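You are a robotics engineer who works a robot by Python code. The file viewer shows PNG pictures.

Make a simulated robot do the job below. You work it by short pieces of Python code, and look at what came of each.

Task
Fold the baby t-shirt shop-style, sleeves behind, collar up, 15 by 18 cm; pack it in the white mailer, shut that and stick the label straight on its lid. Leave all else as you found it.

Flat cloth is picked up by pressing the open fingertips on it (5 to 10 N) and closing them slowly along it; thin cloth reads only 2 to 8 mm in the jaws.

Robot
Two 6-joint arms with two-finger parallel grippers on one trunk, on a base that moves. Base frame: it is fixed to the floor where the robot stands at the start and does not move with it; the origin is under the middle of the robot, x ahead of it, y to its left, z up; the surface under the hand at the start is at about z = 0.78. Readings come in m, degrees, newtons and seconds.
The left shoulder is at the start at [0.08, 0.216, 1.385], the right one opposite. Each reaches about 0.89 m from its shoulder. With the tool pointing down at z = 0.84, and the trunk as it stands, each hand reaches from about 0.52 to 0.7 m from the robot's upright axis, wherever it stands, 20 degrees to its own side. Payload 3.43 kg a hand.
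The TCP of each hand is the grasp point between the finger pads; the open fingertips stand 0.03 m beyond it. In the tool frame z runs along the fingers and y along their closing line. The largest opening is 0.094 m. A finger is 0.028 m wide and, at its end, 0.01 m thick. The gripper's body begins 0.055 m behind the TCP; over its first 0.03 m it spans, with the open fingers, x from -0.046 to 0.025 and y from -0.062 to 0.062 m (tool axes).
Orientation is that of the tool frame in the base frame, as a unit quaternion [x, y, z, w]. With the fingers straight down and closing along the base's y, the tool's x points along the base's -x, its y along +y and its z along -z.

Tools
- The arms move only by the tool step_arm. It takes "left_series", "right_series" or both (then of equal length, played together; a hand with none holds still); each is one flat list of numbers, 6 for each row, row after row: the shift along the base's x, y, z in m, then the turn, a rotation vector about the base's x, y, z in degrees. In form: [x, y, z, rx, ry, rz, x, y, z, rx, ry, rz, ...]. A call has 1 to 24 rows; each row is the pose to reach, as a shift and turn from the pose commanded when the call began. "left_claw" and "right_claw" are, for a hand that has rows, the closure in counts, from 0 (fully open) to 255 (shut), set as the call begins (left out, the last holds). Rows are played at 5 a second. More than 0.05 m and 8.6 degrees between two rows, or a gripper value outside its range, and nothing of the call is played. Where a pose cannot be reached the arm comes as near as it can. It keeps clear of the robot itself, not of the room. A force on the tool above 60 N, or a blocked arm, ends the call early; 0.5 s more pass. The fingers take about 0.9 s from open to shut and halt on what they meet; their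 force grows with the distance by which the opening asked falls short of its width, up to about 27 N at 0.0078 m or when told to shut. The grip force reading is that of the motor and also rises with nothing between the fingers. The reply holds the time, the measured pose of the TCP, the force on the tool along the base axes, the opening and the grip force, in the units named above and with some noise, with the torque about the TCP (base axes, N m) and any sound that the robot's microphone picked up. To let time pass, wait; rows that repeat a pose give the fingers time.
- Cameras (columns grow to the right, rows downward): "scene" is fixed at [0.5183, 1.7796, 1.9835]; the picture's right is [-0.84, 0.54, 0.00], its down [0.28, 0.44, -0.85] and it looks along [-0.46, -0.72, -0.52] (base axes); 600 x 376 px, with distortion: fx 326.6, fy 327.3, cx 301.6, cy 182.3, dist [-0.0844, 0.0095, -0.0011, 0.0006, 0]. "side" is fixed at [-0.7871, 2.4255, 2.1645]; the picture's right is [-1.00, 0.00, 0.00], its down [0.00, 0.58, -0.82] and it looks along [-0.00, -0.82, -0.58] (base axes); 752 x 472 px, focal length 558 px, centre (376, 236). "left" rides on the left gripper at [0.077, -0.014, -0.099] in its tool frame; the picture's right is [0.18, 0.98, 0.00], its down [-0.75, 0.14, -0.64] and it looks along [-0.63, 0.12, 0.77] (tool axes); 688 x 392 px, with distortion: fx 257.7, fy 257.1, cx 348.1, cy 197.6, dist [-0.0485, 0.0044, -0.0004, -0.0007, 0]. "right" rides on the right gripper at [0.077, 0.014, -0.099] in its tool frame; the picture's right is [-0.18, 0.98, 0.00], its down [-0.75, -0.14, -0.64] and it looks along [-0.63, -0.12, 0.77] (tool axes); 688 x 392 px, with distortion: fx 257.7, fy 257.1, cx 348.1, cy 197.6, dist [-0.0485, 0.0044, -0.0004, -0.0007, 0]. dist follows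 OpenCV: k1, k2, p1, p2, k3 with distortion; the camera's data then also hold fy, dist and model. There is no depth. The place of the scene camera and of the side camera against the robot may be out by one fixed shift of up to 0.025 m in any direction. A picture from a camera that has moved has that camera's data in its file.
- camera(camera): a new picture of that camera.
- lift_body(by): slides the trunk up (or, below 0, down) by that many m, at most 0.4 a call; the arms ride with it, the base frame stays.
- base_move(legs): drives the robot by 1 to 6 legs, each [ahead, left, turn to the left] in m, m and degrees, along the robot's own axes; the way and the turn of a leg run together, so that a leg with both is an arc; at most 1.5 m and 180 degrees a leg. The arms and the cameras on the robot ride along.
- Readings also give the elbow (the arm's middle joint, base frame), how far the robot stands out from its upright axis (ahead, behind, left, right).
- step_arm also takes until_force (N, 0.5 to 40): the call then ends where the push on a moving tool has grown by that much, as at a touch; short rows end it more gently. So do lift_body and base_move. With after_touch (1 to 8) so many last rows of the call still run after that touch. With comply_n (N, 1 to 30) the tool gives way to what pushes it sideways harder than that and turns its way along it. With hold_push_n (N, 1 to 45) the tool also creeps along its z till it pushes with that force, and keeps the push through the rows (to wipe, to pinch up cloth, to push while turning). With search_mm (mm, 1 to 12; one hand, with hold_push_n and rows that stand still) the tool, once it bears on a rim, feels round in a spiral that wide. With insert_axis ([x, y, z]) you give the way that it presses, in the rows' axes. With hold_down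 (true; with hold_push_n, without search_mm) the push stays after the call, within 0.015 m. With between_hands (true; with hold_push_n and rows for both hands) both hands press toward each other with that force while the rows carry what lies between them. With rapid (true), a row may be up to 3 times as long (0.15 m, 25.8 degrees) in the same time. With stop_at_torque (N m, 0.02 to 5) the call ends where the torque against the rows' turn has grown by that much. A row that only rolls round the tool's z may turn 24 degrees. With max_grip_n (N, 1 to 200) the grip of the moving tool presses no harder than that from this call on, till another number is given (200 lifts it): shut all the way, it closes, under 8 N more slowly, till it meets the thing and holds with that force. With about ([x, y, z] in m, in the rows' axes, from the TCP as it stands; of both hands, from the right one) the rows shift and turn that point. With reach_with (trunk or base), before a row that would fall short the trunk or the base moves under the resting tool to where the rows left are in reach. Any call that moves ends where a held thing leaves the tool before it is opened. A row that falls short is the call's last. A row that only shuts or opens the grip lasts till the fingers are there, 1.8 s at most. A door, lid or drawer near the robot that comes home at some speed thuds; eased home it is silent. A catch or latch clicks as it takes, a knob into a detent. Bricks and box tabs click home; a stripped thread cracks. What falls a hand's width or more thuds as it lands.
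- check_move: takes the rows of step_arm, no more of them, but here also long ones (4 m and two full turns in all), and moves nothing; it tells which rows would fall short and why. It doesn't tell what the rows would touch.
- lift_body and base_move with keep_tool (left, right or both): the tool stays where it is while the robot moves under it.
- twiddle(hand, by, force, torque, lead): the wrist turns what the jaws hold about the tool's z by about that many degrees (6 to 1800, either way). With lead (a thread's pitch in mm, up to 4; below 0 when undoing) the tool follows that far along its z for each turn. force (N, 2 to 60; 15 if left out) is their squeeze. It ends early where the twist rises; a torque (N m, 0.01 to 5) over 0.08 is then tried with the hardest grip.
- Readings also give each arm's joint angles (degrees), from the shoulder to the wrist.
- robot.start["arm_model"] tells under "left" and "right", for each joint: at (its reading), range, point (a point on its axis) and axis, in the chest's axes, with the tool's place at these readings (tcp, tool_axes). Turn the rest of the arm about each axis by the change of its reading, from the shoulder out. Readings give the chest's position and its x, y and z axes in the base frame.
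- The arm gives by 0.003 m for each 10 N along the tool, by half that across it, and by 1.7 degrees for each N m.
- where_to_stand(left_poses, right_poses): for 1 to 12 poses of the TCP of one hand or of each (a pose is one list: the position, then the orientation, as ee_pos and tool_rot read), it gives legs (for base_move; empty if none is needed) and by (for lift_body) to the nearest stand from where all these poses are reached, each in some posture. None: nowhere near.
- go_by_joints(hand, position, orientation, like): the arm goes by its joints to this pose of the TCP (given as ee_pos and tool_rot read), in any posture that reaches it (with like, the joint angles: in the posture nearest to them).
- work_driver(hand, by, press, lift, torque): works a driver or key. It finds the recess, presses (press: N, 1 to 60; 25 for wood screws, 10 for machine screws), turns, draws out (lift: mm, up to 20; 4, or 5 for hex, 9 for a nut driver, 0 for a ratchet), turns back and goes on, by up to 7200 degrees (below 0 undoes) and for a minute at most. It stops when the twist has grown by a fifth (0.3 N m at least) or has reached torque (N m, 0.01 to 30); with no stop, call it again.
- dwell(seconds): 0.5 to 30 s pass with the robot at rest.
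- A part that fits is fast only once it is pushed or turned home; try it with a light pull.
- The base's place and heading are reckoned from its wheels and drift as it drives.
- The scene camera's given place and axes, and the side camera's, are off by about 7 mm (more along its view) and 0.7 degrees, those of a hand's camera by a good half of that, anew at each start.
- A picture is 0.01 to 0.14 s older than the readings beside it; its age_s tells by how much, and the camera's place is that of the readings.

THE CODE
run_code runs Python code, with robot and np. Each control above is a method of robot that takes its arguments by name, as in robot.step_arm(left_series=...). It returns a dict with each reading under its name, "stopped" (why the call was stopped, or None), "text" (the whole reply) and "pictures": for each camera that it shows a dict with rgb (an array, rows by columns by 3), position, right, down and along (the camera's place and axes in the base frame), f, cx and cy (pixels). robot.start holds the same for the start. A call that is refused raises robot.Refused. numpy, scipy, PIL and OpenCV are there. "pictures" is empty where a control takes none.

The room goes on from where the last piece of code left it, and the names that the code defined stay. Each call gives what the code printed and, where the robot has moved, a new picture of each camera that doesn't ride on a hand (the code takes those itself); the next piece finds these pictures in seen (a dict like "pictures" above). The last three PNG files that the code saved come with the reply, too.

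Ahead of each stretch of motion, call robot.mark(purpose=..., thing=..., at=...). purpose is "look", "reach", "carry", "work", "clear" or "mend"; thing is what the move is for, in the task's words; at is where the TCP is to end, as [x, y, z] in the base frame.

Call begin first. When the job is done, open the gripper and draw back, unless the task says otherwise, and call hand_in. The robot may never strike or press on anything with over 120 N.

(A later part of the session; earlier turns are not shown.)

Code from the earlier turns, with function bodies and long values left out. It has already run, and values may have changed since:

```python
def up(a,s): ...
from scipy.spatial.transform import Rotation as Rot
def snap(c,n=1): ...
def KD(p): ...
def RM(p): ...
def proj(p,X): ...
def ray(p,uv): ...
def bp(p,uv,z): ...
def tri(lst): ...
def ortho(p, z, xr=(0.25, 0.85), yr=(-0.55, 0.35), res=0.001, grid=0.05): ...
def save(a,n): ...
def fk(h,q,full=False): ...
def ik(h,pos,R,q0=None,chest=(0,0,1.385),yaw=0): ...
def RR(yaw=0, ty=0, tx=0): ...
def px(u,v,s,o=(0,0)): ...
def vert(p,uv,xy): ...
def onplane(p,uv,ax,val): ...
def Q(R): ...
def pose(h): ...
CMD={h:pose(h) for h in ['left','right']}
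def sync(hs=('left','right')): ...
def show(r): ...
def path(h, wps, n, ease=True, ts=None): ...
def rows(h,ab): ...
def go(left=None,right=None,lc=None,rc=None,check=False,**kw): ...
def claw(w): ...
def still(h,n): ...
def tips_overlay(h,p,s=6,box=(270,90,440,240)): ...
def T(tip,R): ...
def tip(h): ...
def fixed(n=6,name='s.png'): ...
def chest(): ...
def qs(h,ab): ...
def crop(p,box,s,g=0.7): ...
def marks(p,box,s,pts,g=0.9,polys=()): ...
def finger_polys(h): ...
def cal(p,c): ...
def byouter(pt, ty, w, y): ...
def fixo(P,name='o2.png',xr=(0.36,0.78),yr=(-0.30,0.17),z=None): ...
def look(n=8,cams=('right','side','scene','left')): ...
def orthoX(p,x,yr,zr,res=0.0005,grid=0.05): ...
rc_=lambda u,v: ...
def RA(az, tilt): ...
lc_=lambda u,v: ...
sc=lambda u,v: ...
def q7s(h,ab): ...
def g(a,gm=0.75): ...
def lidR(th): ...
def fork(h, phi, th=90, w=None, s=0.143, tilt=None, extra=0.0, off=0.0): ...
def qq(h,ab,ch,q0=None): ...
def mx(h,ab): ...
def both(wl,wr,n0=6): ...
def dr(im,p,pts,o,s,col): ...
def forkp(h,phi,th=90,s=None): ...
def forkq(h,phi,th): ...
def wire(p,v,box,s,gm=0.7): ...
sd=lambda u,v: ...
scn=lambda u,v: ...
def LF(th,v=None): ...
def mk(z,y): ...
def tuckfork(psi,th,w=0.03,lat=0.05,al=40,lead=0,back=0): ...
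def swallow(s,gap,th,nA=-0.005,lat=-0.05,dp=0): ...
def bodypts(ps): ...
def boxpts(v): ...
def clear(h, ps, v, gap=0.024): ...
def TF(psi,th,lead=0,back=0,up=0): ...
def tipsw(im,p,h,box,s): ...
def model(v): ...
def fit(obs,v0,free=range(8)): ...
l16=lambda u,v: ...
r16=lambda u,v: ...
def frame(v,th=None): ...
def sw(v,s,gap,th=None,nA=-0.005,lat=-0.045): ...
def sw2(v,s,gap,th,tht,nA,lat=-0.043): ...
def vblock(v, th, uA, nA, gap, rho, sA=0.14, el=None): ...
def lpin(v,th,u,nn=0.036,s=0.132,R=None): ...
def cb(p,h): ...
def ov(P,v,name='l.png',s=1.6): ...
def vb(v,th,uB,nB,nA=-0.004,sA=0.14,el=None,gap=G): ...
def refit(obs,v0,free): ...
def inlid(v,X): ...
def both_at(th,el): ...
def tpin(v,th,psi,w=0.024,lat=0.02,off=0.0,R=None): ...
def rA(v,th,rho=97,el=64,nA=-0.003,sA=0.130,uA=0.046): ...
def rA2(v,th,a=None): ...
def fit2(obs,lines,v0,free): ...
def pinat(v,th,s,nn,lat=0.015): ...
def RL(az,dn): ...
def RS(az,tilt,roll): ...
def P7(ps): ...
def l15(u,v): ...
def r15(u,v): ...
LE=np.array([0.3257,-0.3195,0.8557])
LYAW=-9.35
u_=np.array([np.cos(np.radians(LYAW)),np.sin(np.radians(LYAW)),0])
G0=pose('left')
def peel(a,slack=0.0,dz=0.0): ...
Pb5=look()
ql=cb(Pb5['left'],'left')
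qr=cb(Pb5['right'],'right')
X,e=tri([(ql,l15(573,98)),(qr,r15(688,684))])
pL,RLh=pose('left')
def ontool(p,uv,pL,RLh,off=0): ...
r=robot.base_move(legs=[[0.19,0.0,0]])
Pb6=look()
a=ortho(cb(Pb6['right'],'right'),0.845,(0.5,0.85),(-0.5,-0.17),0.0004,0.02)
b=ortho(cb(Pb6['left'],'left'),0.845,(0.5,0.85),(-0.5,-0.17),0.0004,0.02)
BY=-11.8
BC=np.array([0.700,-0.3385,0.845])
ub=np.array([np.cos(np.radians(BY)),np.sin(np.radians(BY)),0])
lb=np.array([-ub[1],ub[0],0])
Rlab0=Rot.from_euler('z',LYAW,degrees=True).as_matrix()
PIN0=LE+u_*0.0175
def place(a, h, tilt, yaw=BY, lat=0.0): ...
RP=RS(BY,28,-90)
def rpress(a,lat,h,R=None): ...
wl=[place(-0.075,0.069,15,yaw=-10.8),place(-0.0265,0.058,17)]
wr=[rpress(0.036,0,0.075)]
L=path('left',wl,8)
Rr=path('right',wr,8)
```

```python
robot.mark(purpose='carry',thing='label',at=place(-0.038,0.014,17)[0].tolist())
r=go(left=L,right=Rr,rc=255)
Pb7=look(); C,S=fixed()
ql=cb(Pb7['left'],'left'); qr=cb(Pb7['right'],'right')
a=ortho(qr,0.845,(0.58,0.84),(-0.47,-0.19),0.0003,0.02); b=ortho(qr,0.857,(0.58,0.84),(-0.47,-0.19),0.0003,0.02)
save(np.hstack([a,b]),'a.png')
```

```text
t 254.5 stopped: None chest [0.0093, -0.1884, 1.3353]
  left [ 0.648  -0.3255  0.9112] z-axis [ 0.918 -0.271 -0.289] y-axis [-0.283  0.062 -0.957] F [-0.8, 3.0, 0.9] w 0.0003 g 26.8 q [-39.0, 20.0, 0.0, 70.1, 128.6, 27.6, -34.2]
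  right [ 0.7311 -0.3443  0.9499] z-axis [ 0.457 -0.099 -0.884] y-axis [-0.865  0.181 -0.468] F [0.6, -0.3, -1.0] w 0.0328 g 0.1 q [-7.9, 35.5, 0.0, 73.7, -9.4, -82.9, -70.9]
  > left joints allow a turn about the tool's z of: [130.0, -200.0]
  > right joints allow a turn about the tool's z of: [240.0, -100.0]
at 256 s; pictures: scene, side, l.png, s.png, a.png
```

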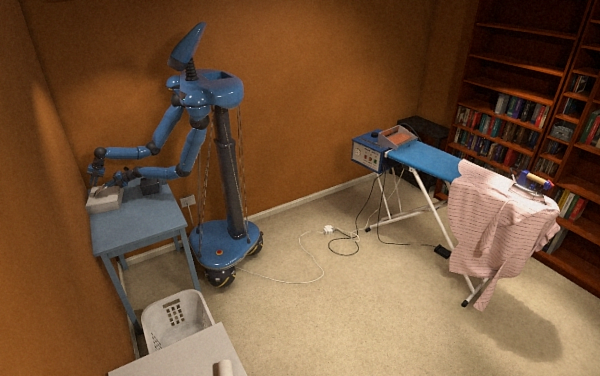

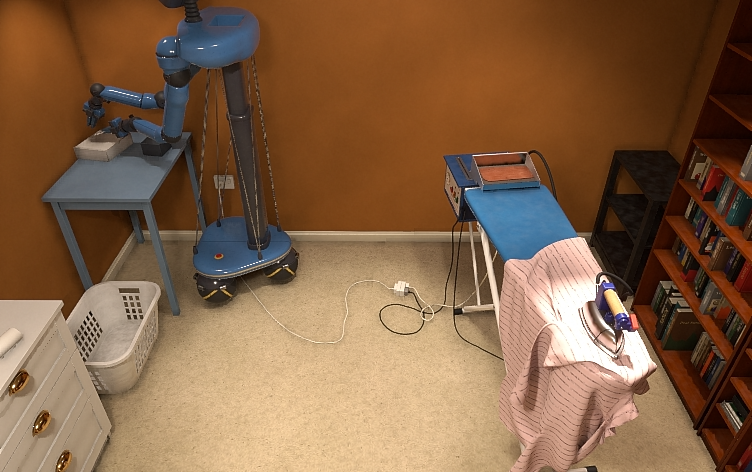

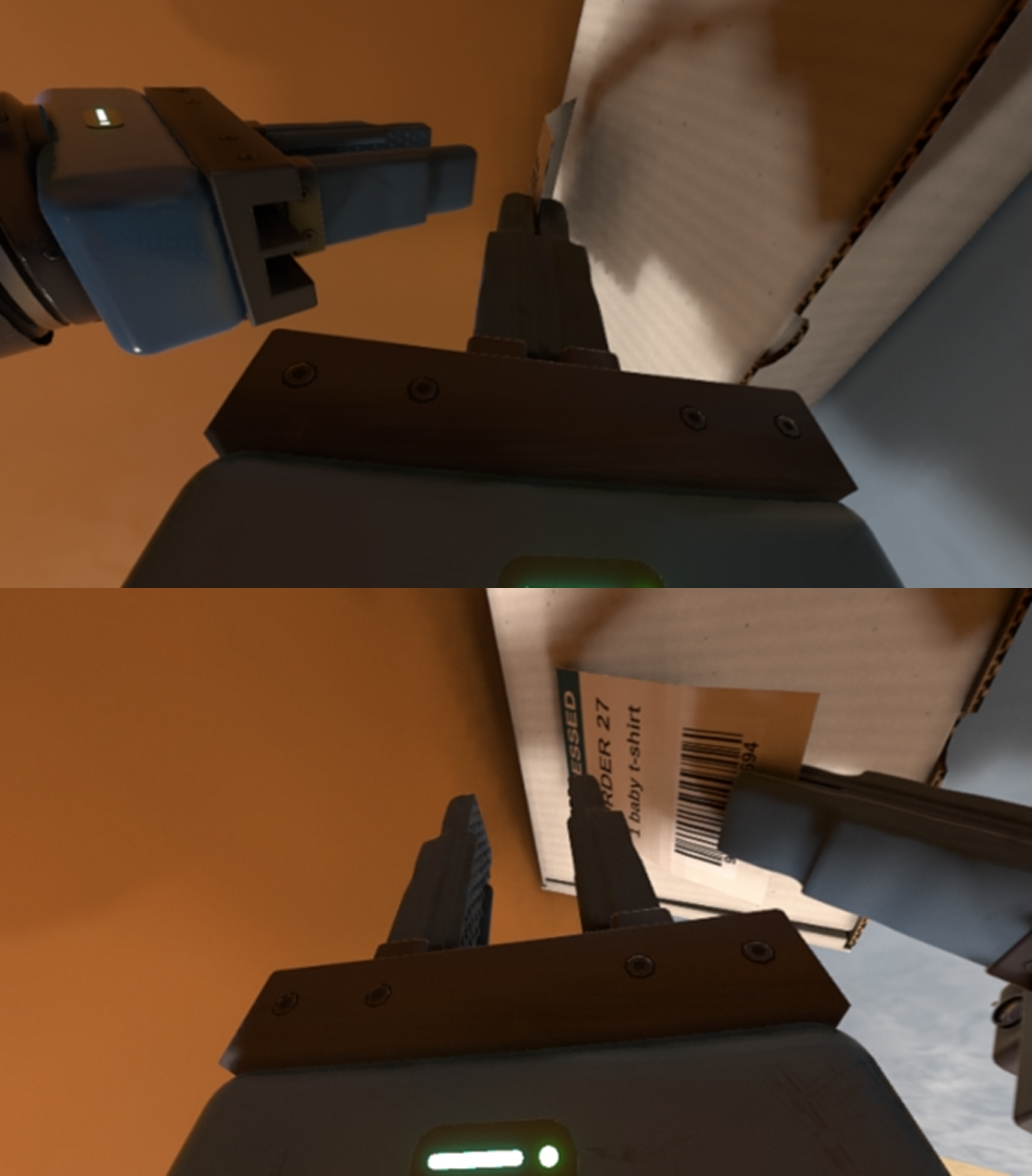

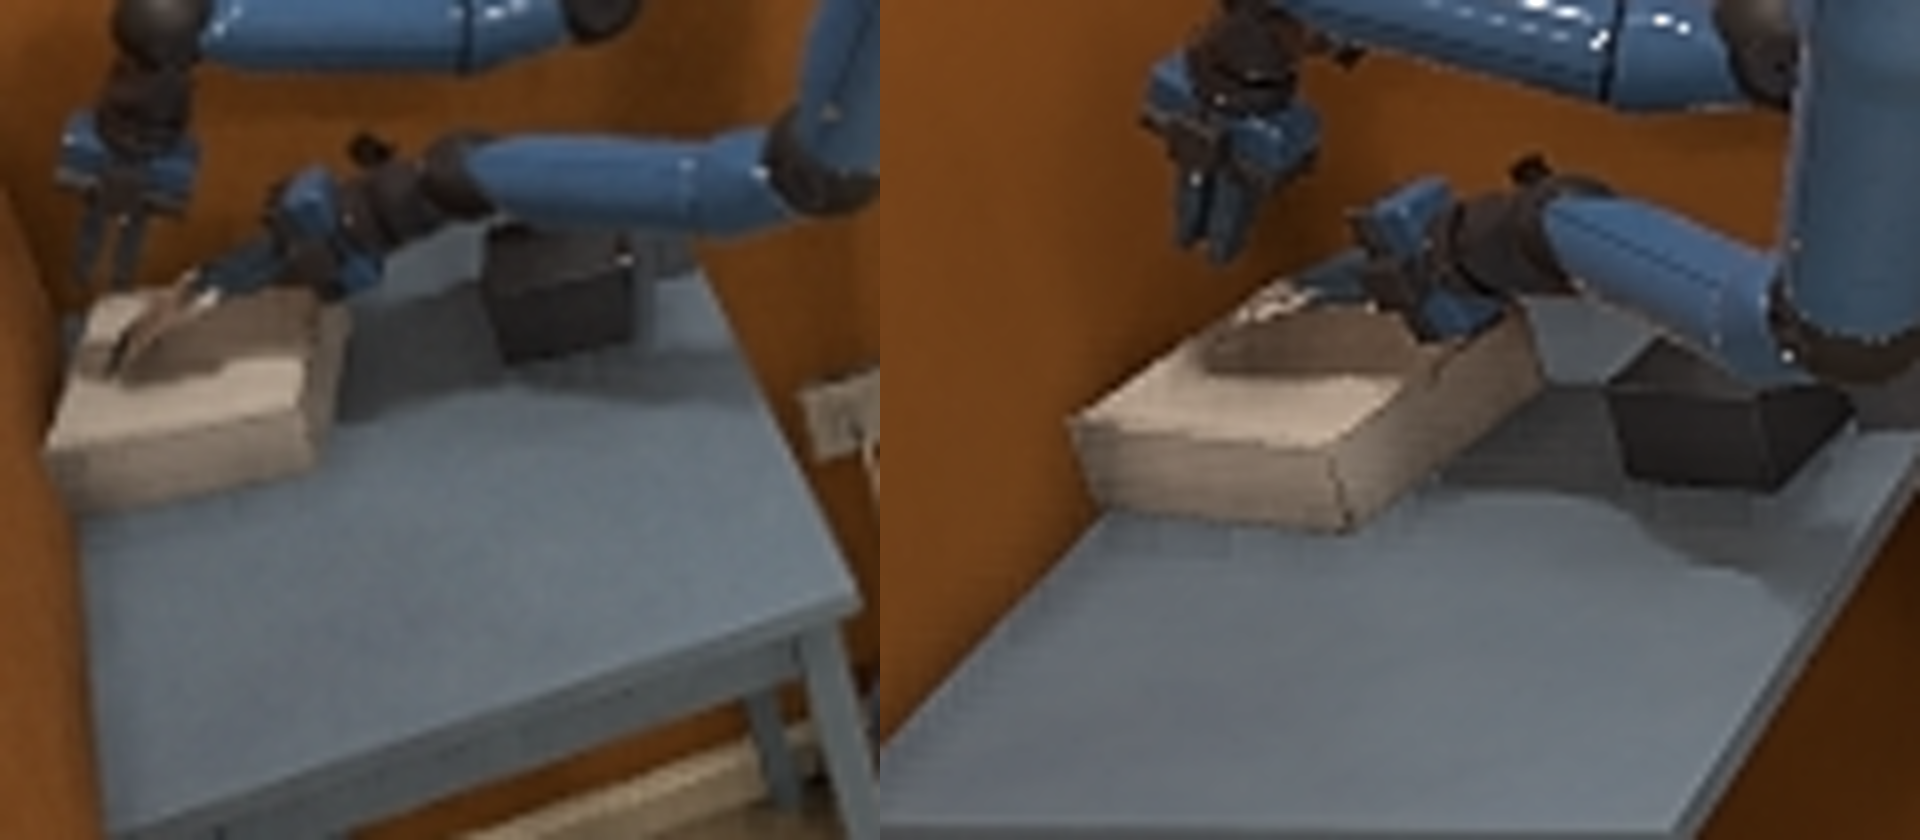

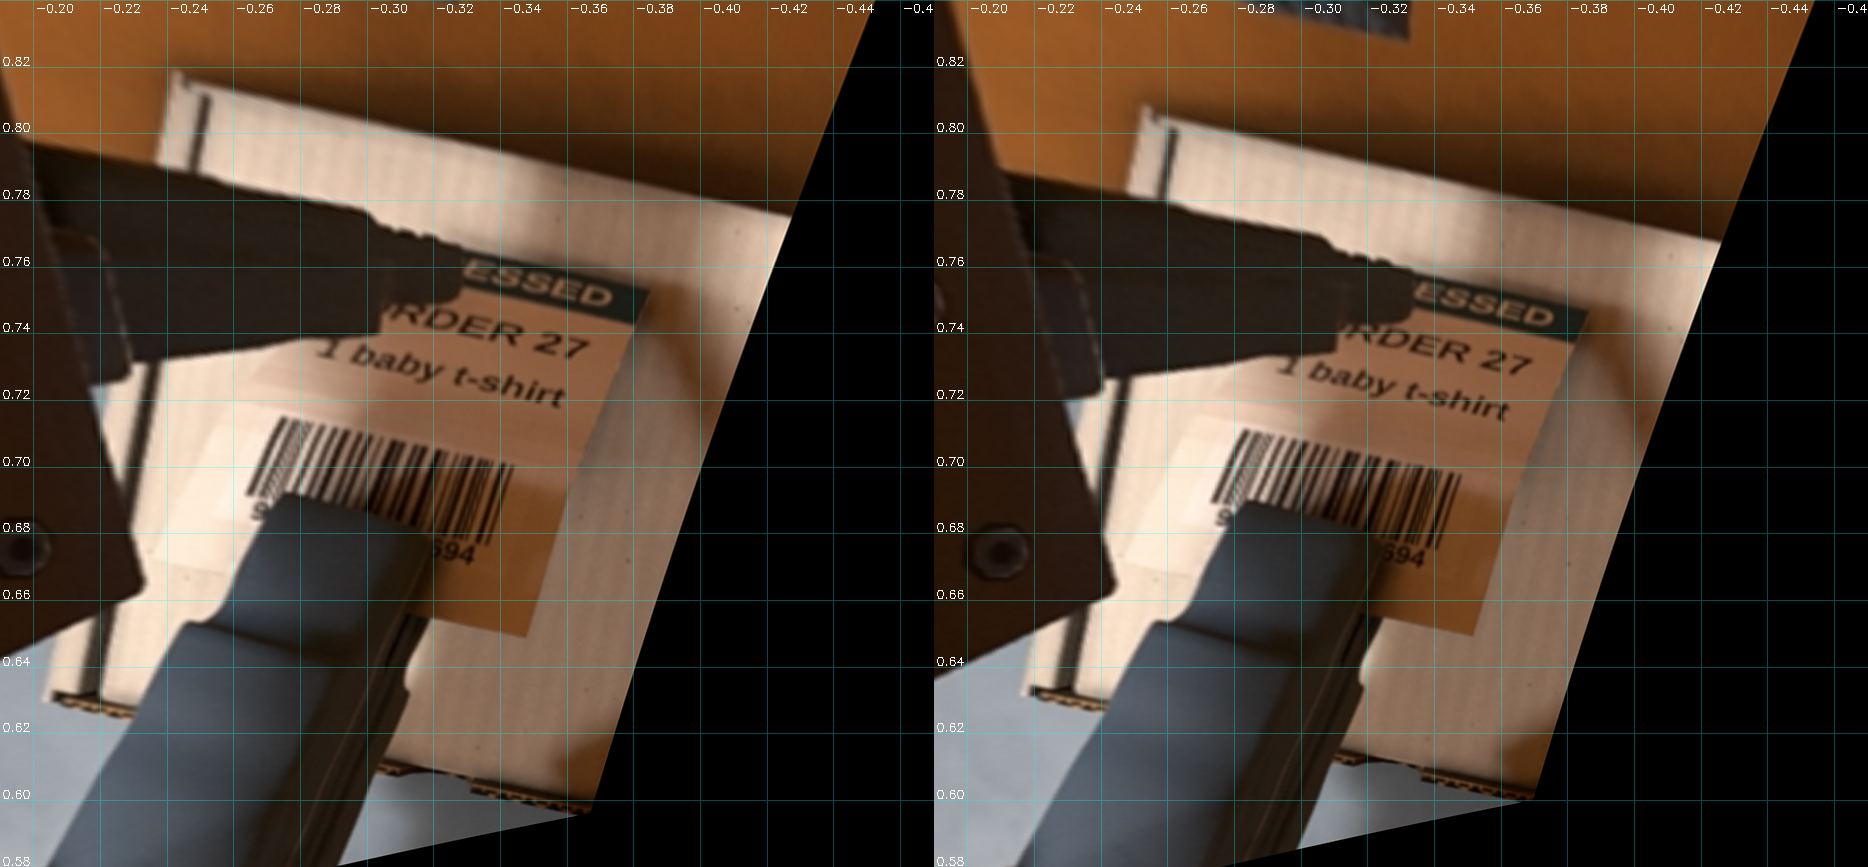

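```python
BY=-12.1; ub=np.array([np.cos(np.radians(BY)),np.sin(np.radians(BY)),0]); lb=np.array([-ub[1],ub[0],0])
seq=[(-0.0262,0.053),(-0.0265,0.047),(-0.030,0.040),(-0.033,0.033),(-0.0355,0.026),(-0.0372,0.020),(-0.038,0.015)]
L=[place(a,h,17,yaw=BY) for a,h in seq]; Rr=path('right',[rpress(0.038,0,0.014)],len(L))
robot.mark(purpose='carry',thing='label',at=L[-1][0].tolist())
r=go(left=L,right=Rr,rc=255,max_grip_n=18)
Pb8=look(); C,S=fixed()
ql=cb(Pb8['left'],'left'); qr=cb(Pb8['right'],'right')
save(np.hstack([ortho(qr,0.845,(0.58,0.84),(-0.47,-0.19),0.0003,0.02),crop(ql,(280,0,480,217),4,0.6)[:867]]),'a.png')
```

```text
t 258.5 stopped: None chest [0.0092, -0.1885, 1.3353]
  left [ 0.636  -0.3234  0.868 ] z-axis [ 0.914 -0.283 -0.292] y-axis [-0.287  0.059 -0.956] F [-0.7, 0.8, 1.5] w 0.0003 g 27.4 q [-39.4, 19.3, 0.0, 63.3, 116.1, 23.5, -19.8]
  right [ 0.7316 -0.3453  0.8887] z-axis [ 0.456 -0.097 -0.885] y-axis [-0.866  0.182 -0.466] F [1.1, 1.3, 0.4] w 0.0 g 0.0 q [-7.8, 34.1, 0.0, 65.0, -9.7, -73.1, -69.3]
  > left joints allow a turn about the tool's z of: [150.0, -190.0]
  > right joints allow a turn about the tool's z of: [240.0, -100.0]
at 259 s; pictures: scene, side, l.png, s.png, a.png
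```

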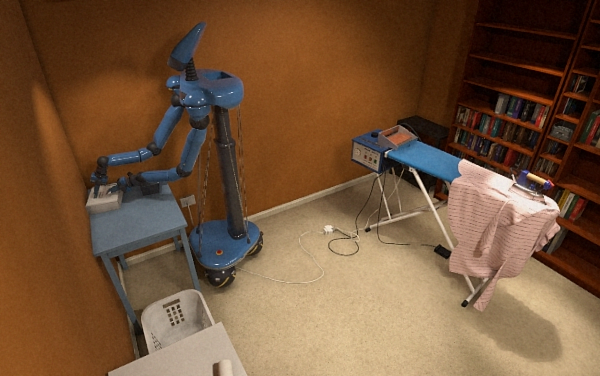

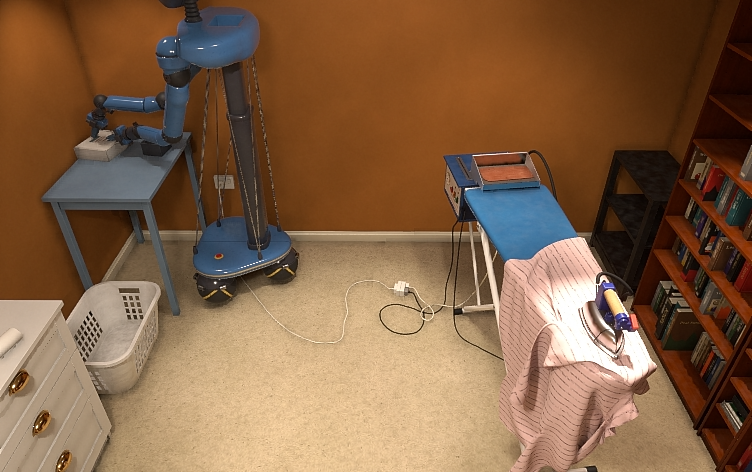

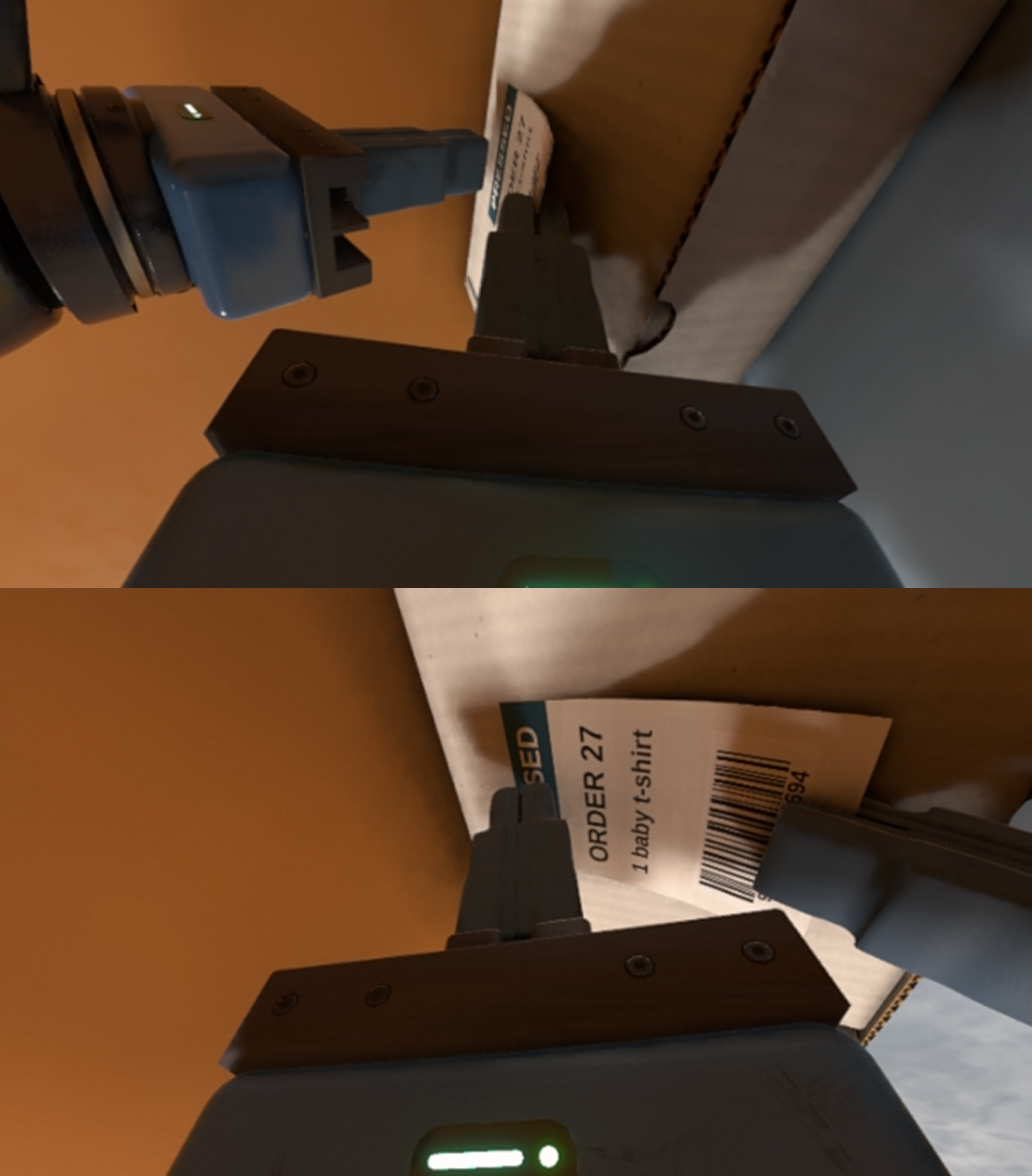

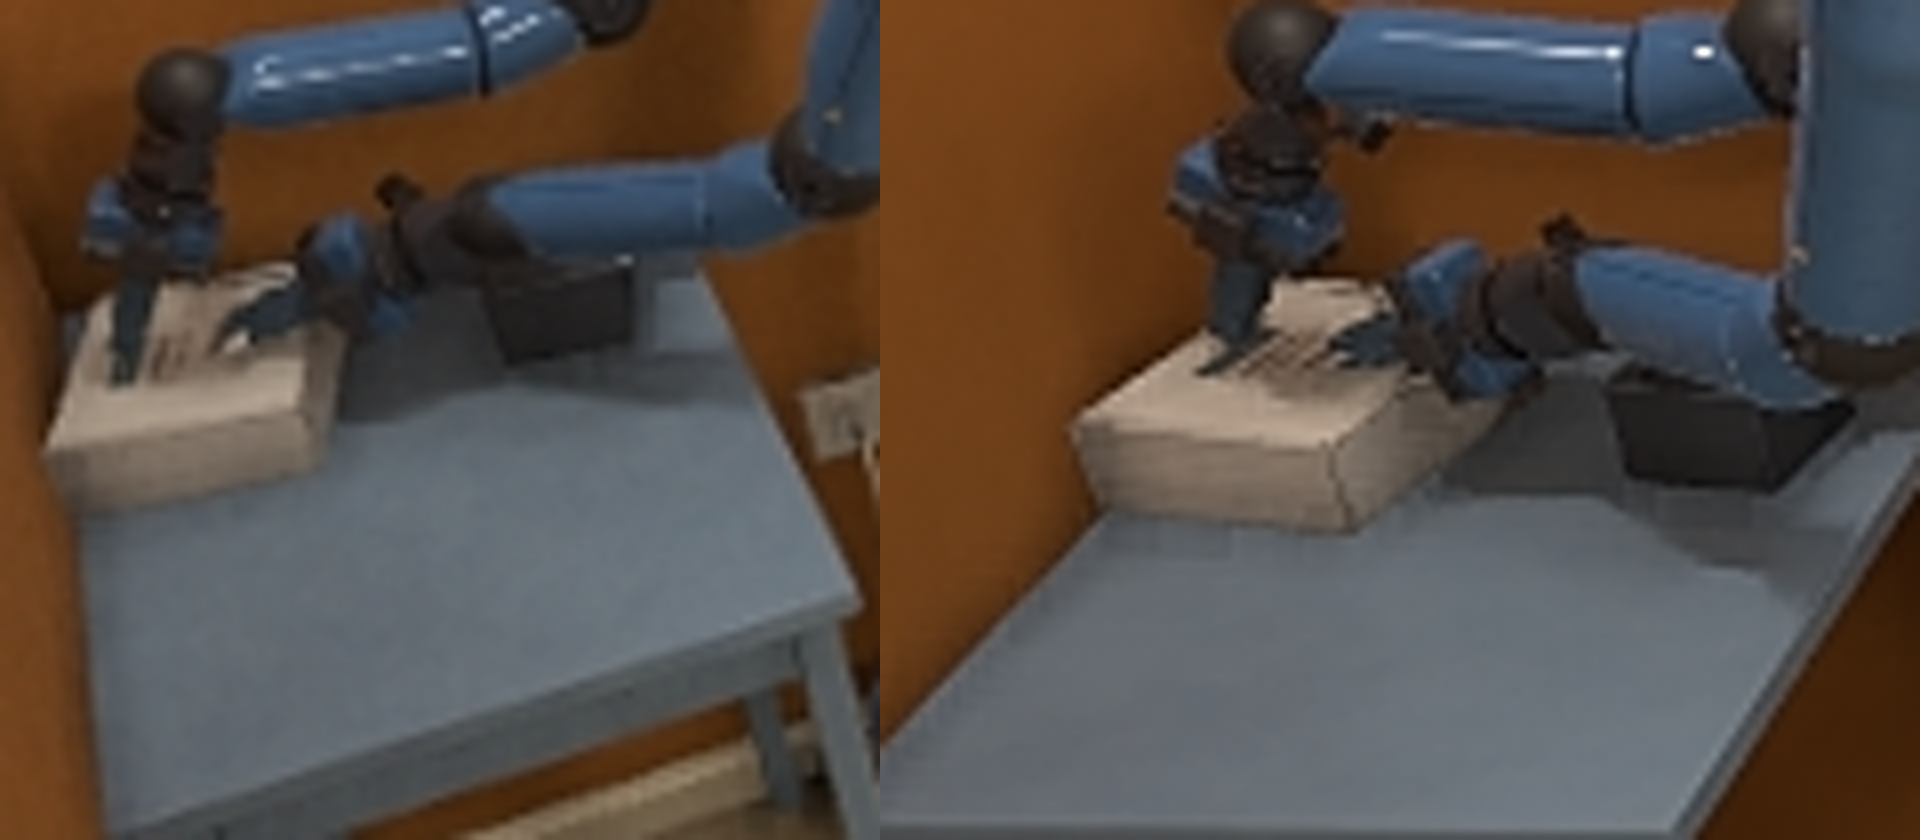

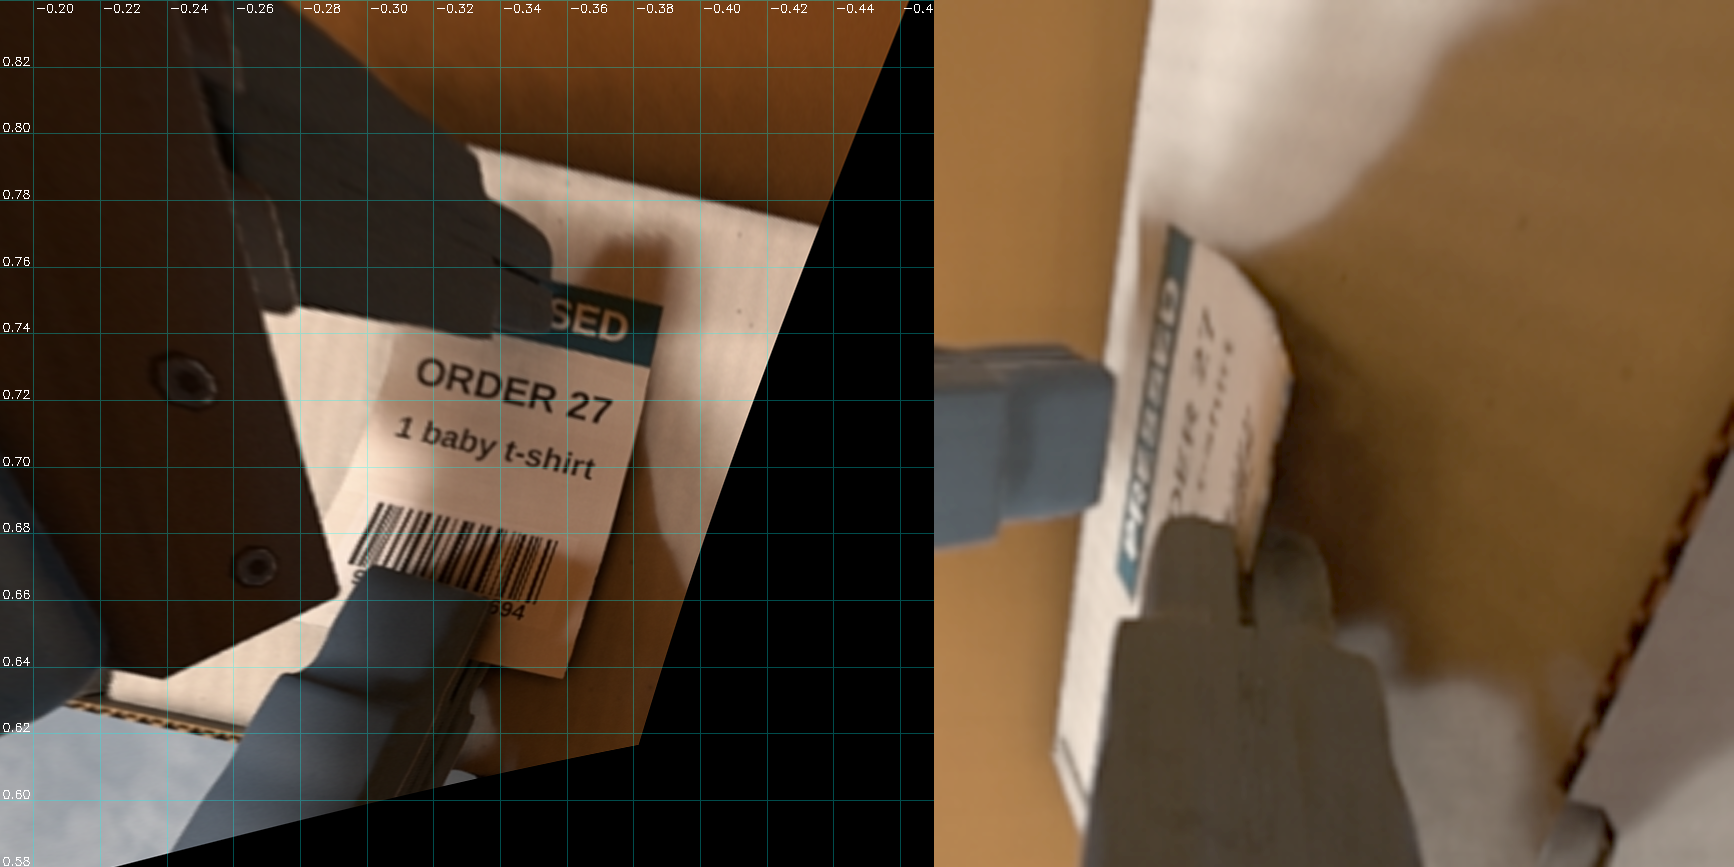

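```python
robot.mark(purpose='work',thing='label',at=rpress(0.038,0,-0.002)[0].tolist())
r=go(right=[rpress(0.038,0,h) for h in (0.009,0.004,0.001,-0.0015,-0.004,-0.006)],until_force=7)
Pb9=look(); C,S=fixed(); print(tip('right'), CMD['right'][0], rpress(0.038,0,0)[0])
```

```text
t 260.2 stopped: stopped in row 6 (right hand): the force on the tool changed by as much as was asked; the commanded pose now lies on the row's line, as far along as the tool got chest [0.009, -0.1884, 1.3353]
  left [ 0.6363 -0.3232  0.8678] z-axis [ 0.914 -0.28  -0.293] y-axis [-0.288  0.06  -0.956] F [-0.5, 1.6, 0.5] w 0.0003 g 26.8 q [-39.4, 19.4, 0.0, 63.2, 115.9, 23.5, -19.6]
  right [ 0.7322 -0.3452  0.8769] z-axis [ 0.456 -0.097 -0.885] y-axis [-0.866  0.182 -0.466] F [0.3, 0.7, 1.3] w 0.0 g 0.1 q [-7.8, 34.2, 0.0, 62.8, -9.8, -70.9, -68.9]
  > right joints allow a turn about the tool's z of: [240.0, -100.0]
  > stopped in row 6 (right hand): the force on the tool changed by as much as was asked; the commanded pose now lies on the row's line, as far along as the tool got
  (sync right )
[ 0.7459 -0.3481  0.8504] [ 0.7322 -0.3452  0.8769] [ 0.7311 -0.3452  0.8757]
at 260 s; pictures: scene, side, l.png, s.png
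```

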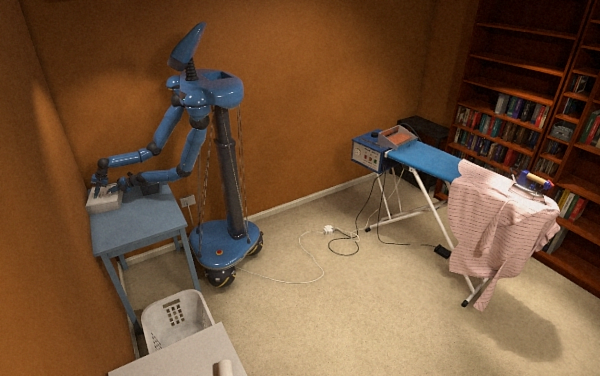

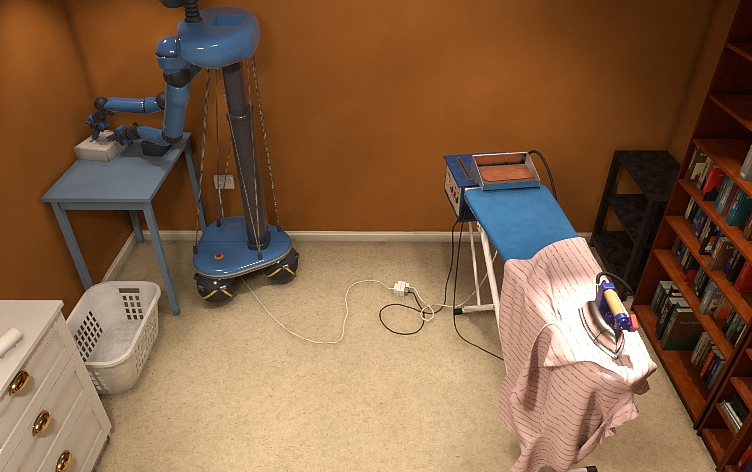

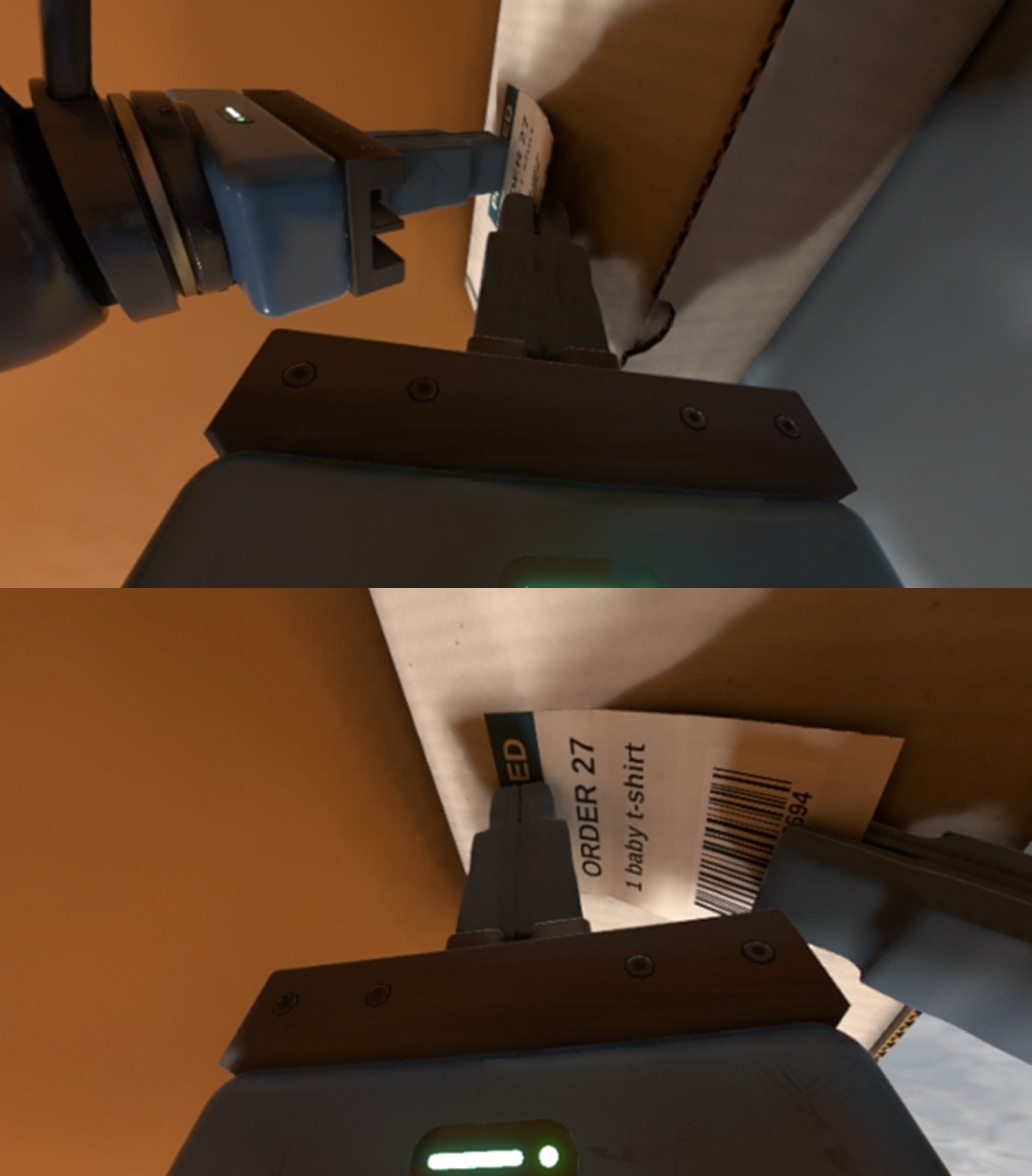

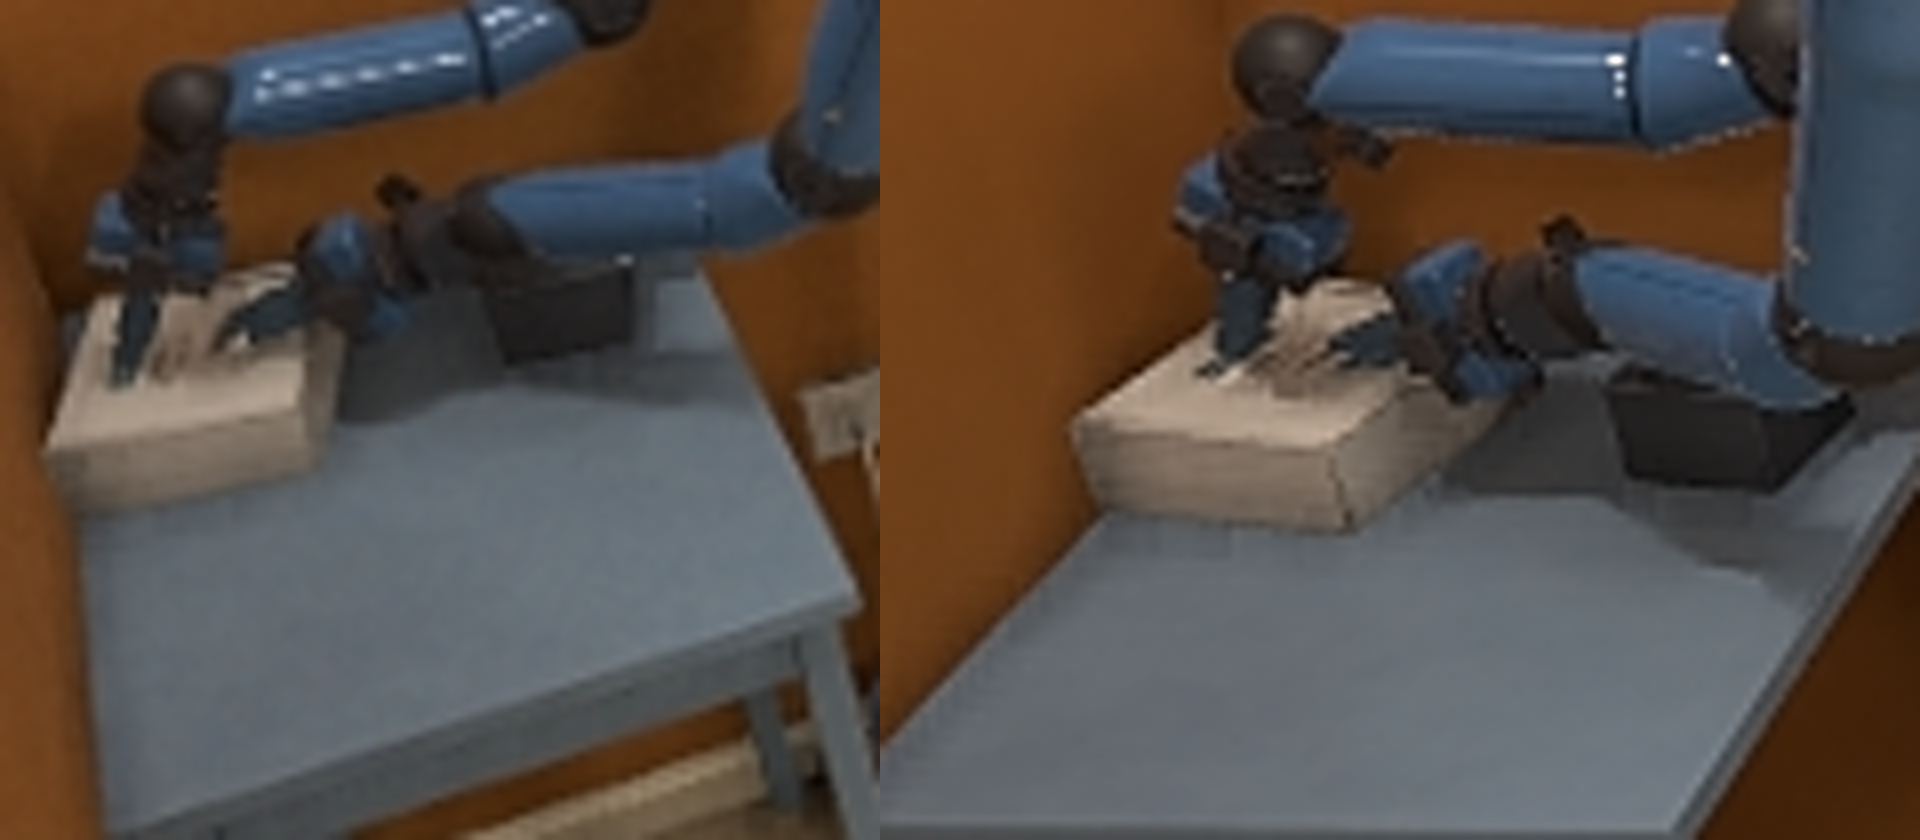

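```python
p,R=CMD['right']; pl0,Rl0=CMD['left']
Rr=[(p+[0,0,-0.0035],R)]*9
up_=np.array([0,0,0.004])
L=[(pl0+up_*0.3,Rl0),(pl0+up_,Rl0),(pl0+up_,Rl0)]+[(pl0+up_-Rl0[:,2]*d,Rl0) for d in (0.003,0.010,0.019,0.029,0.040,0.050)]
robot.mark(purpose='clear',thing='label',at=L[-1][0].tolist())
r=go(left=L,right=Rr,lc=claw(0.0125))
Pb10=look(); C,S=fixed()
```

```text
t 263.2 stopped: None chest [0.008, -0.1884, 1.3354]
  left [ 0.5916 -0.3092  0.8866] z-axis [ 0.915 -0.281 -0.29 ] y-axis [-0.285  0.058 -0.957] F [-0.9, 1.6, 1.8] w 0.0123 g 0.0 q [-41.7, 11.0, 0.0, 78.4, 125.6, 28.9, -30.2]
  right [ 0.7315 -0.3451  0.8764] z-axis [ 0.462 -0.098 -0.882] y-axis [-0.863  0.181 -0.472] F [-0.1, -0.5, 5.8] w 0.0 g 0.1 q [-7.9, 34.1, 0.0, 62.8, -9.9, -70.5, -68.8]
  > left joints allow a turn about the tool's z of: [140.0, -30.0]
  > right joints allow a turn about the tool's z of: [240.0, -100.0]
at 263 s; pictures: scene, side, l.png, s.png
```

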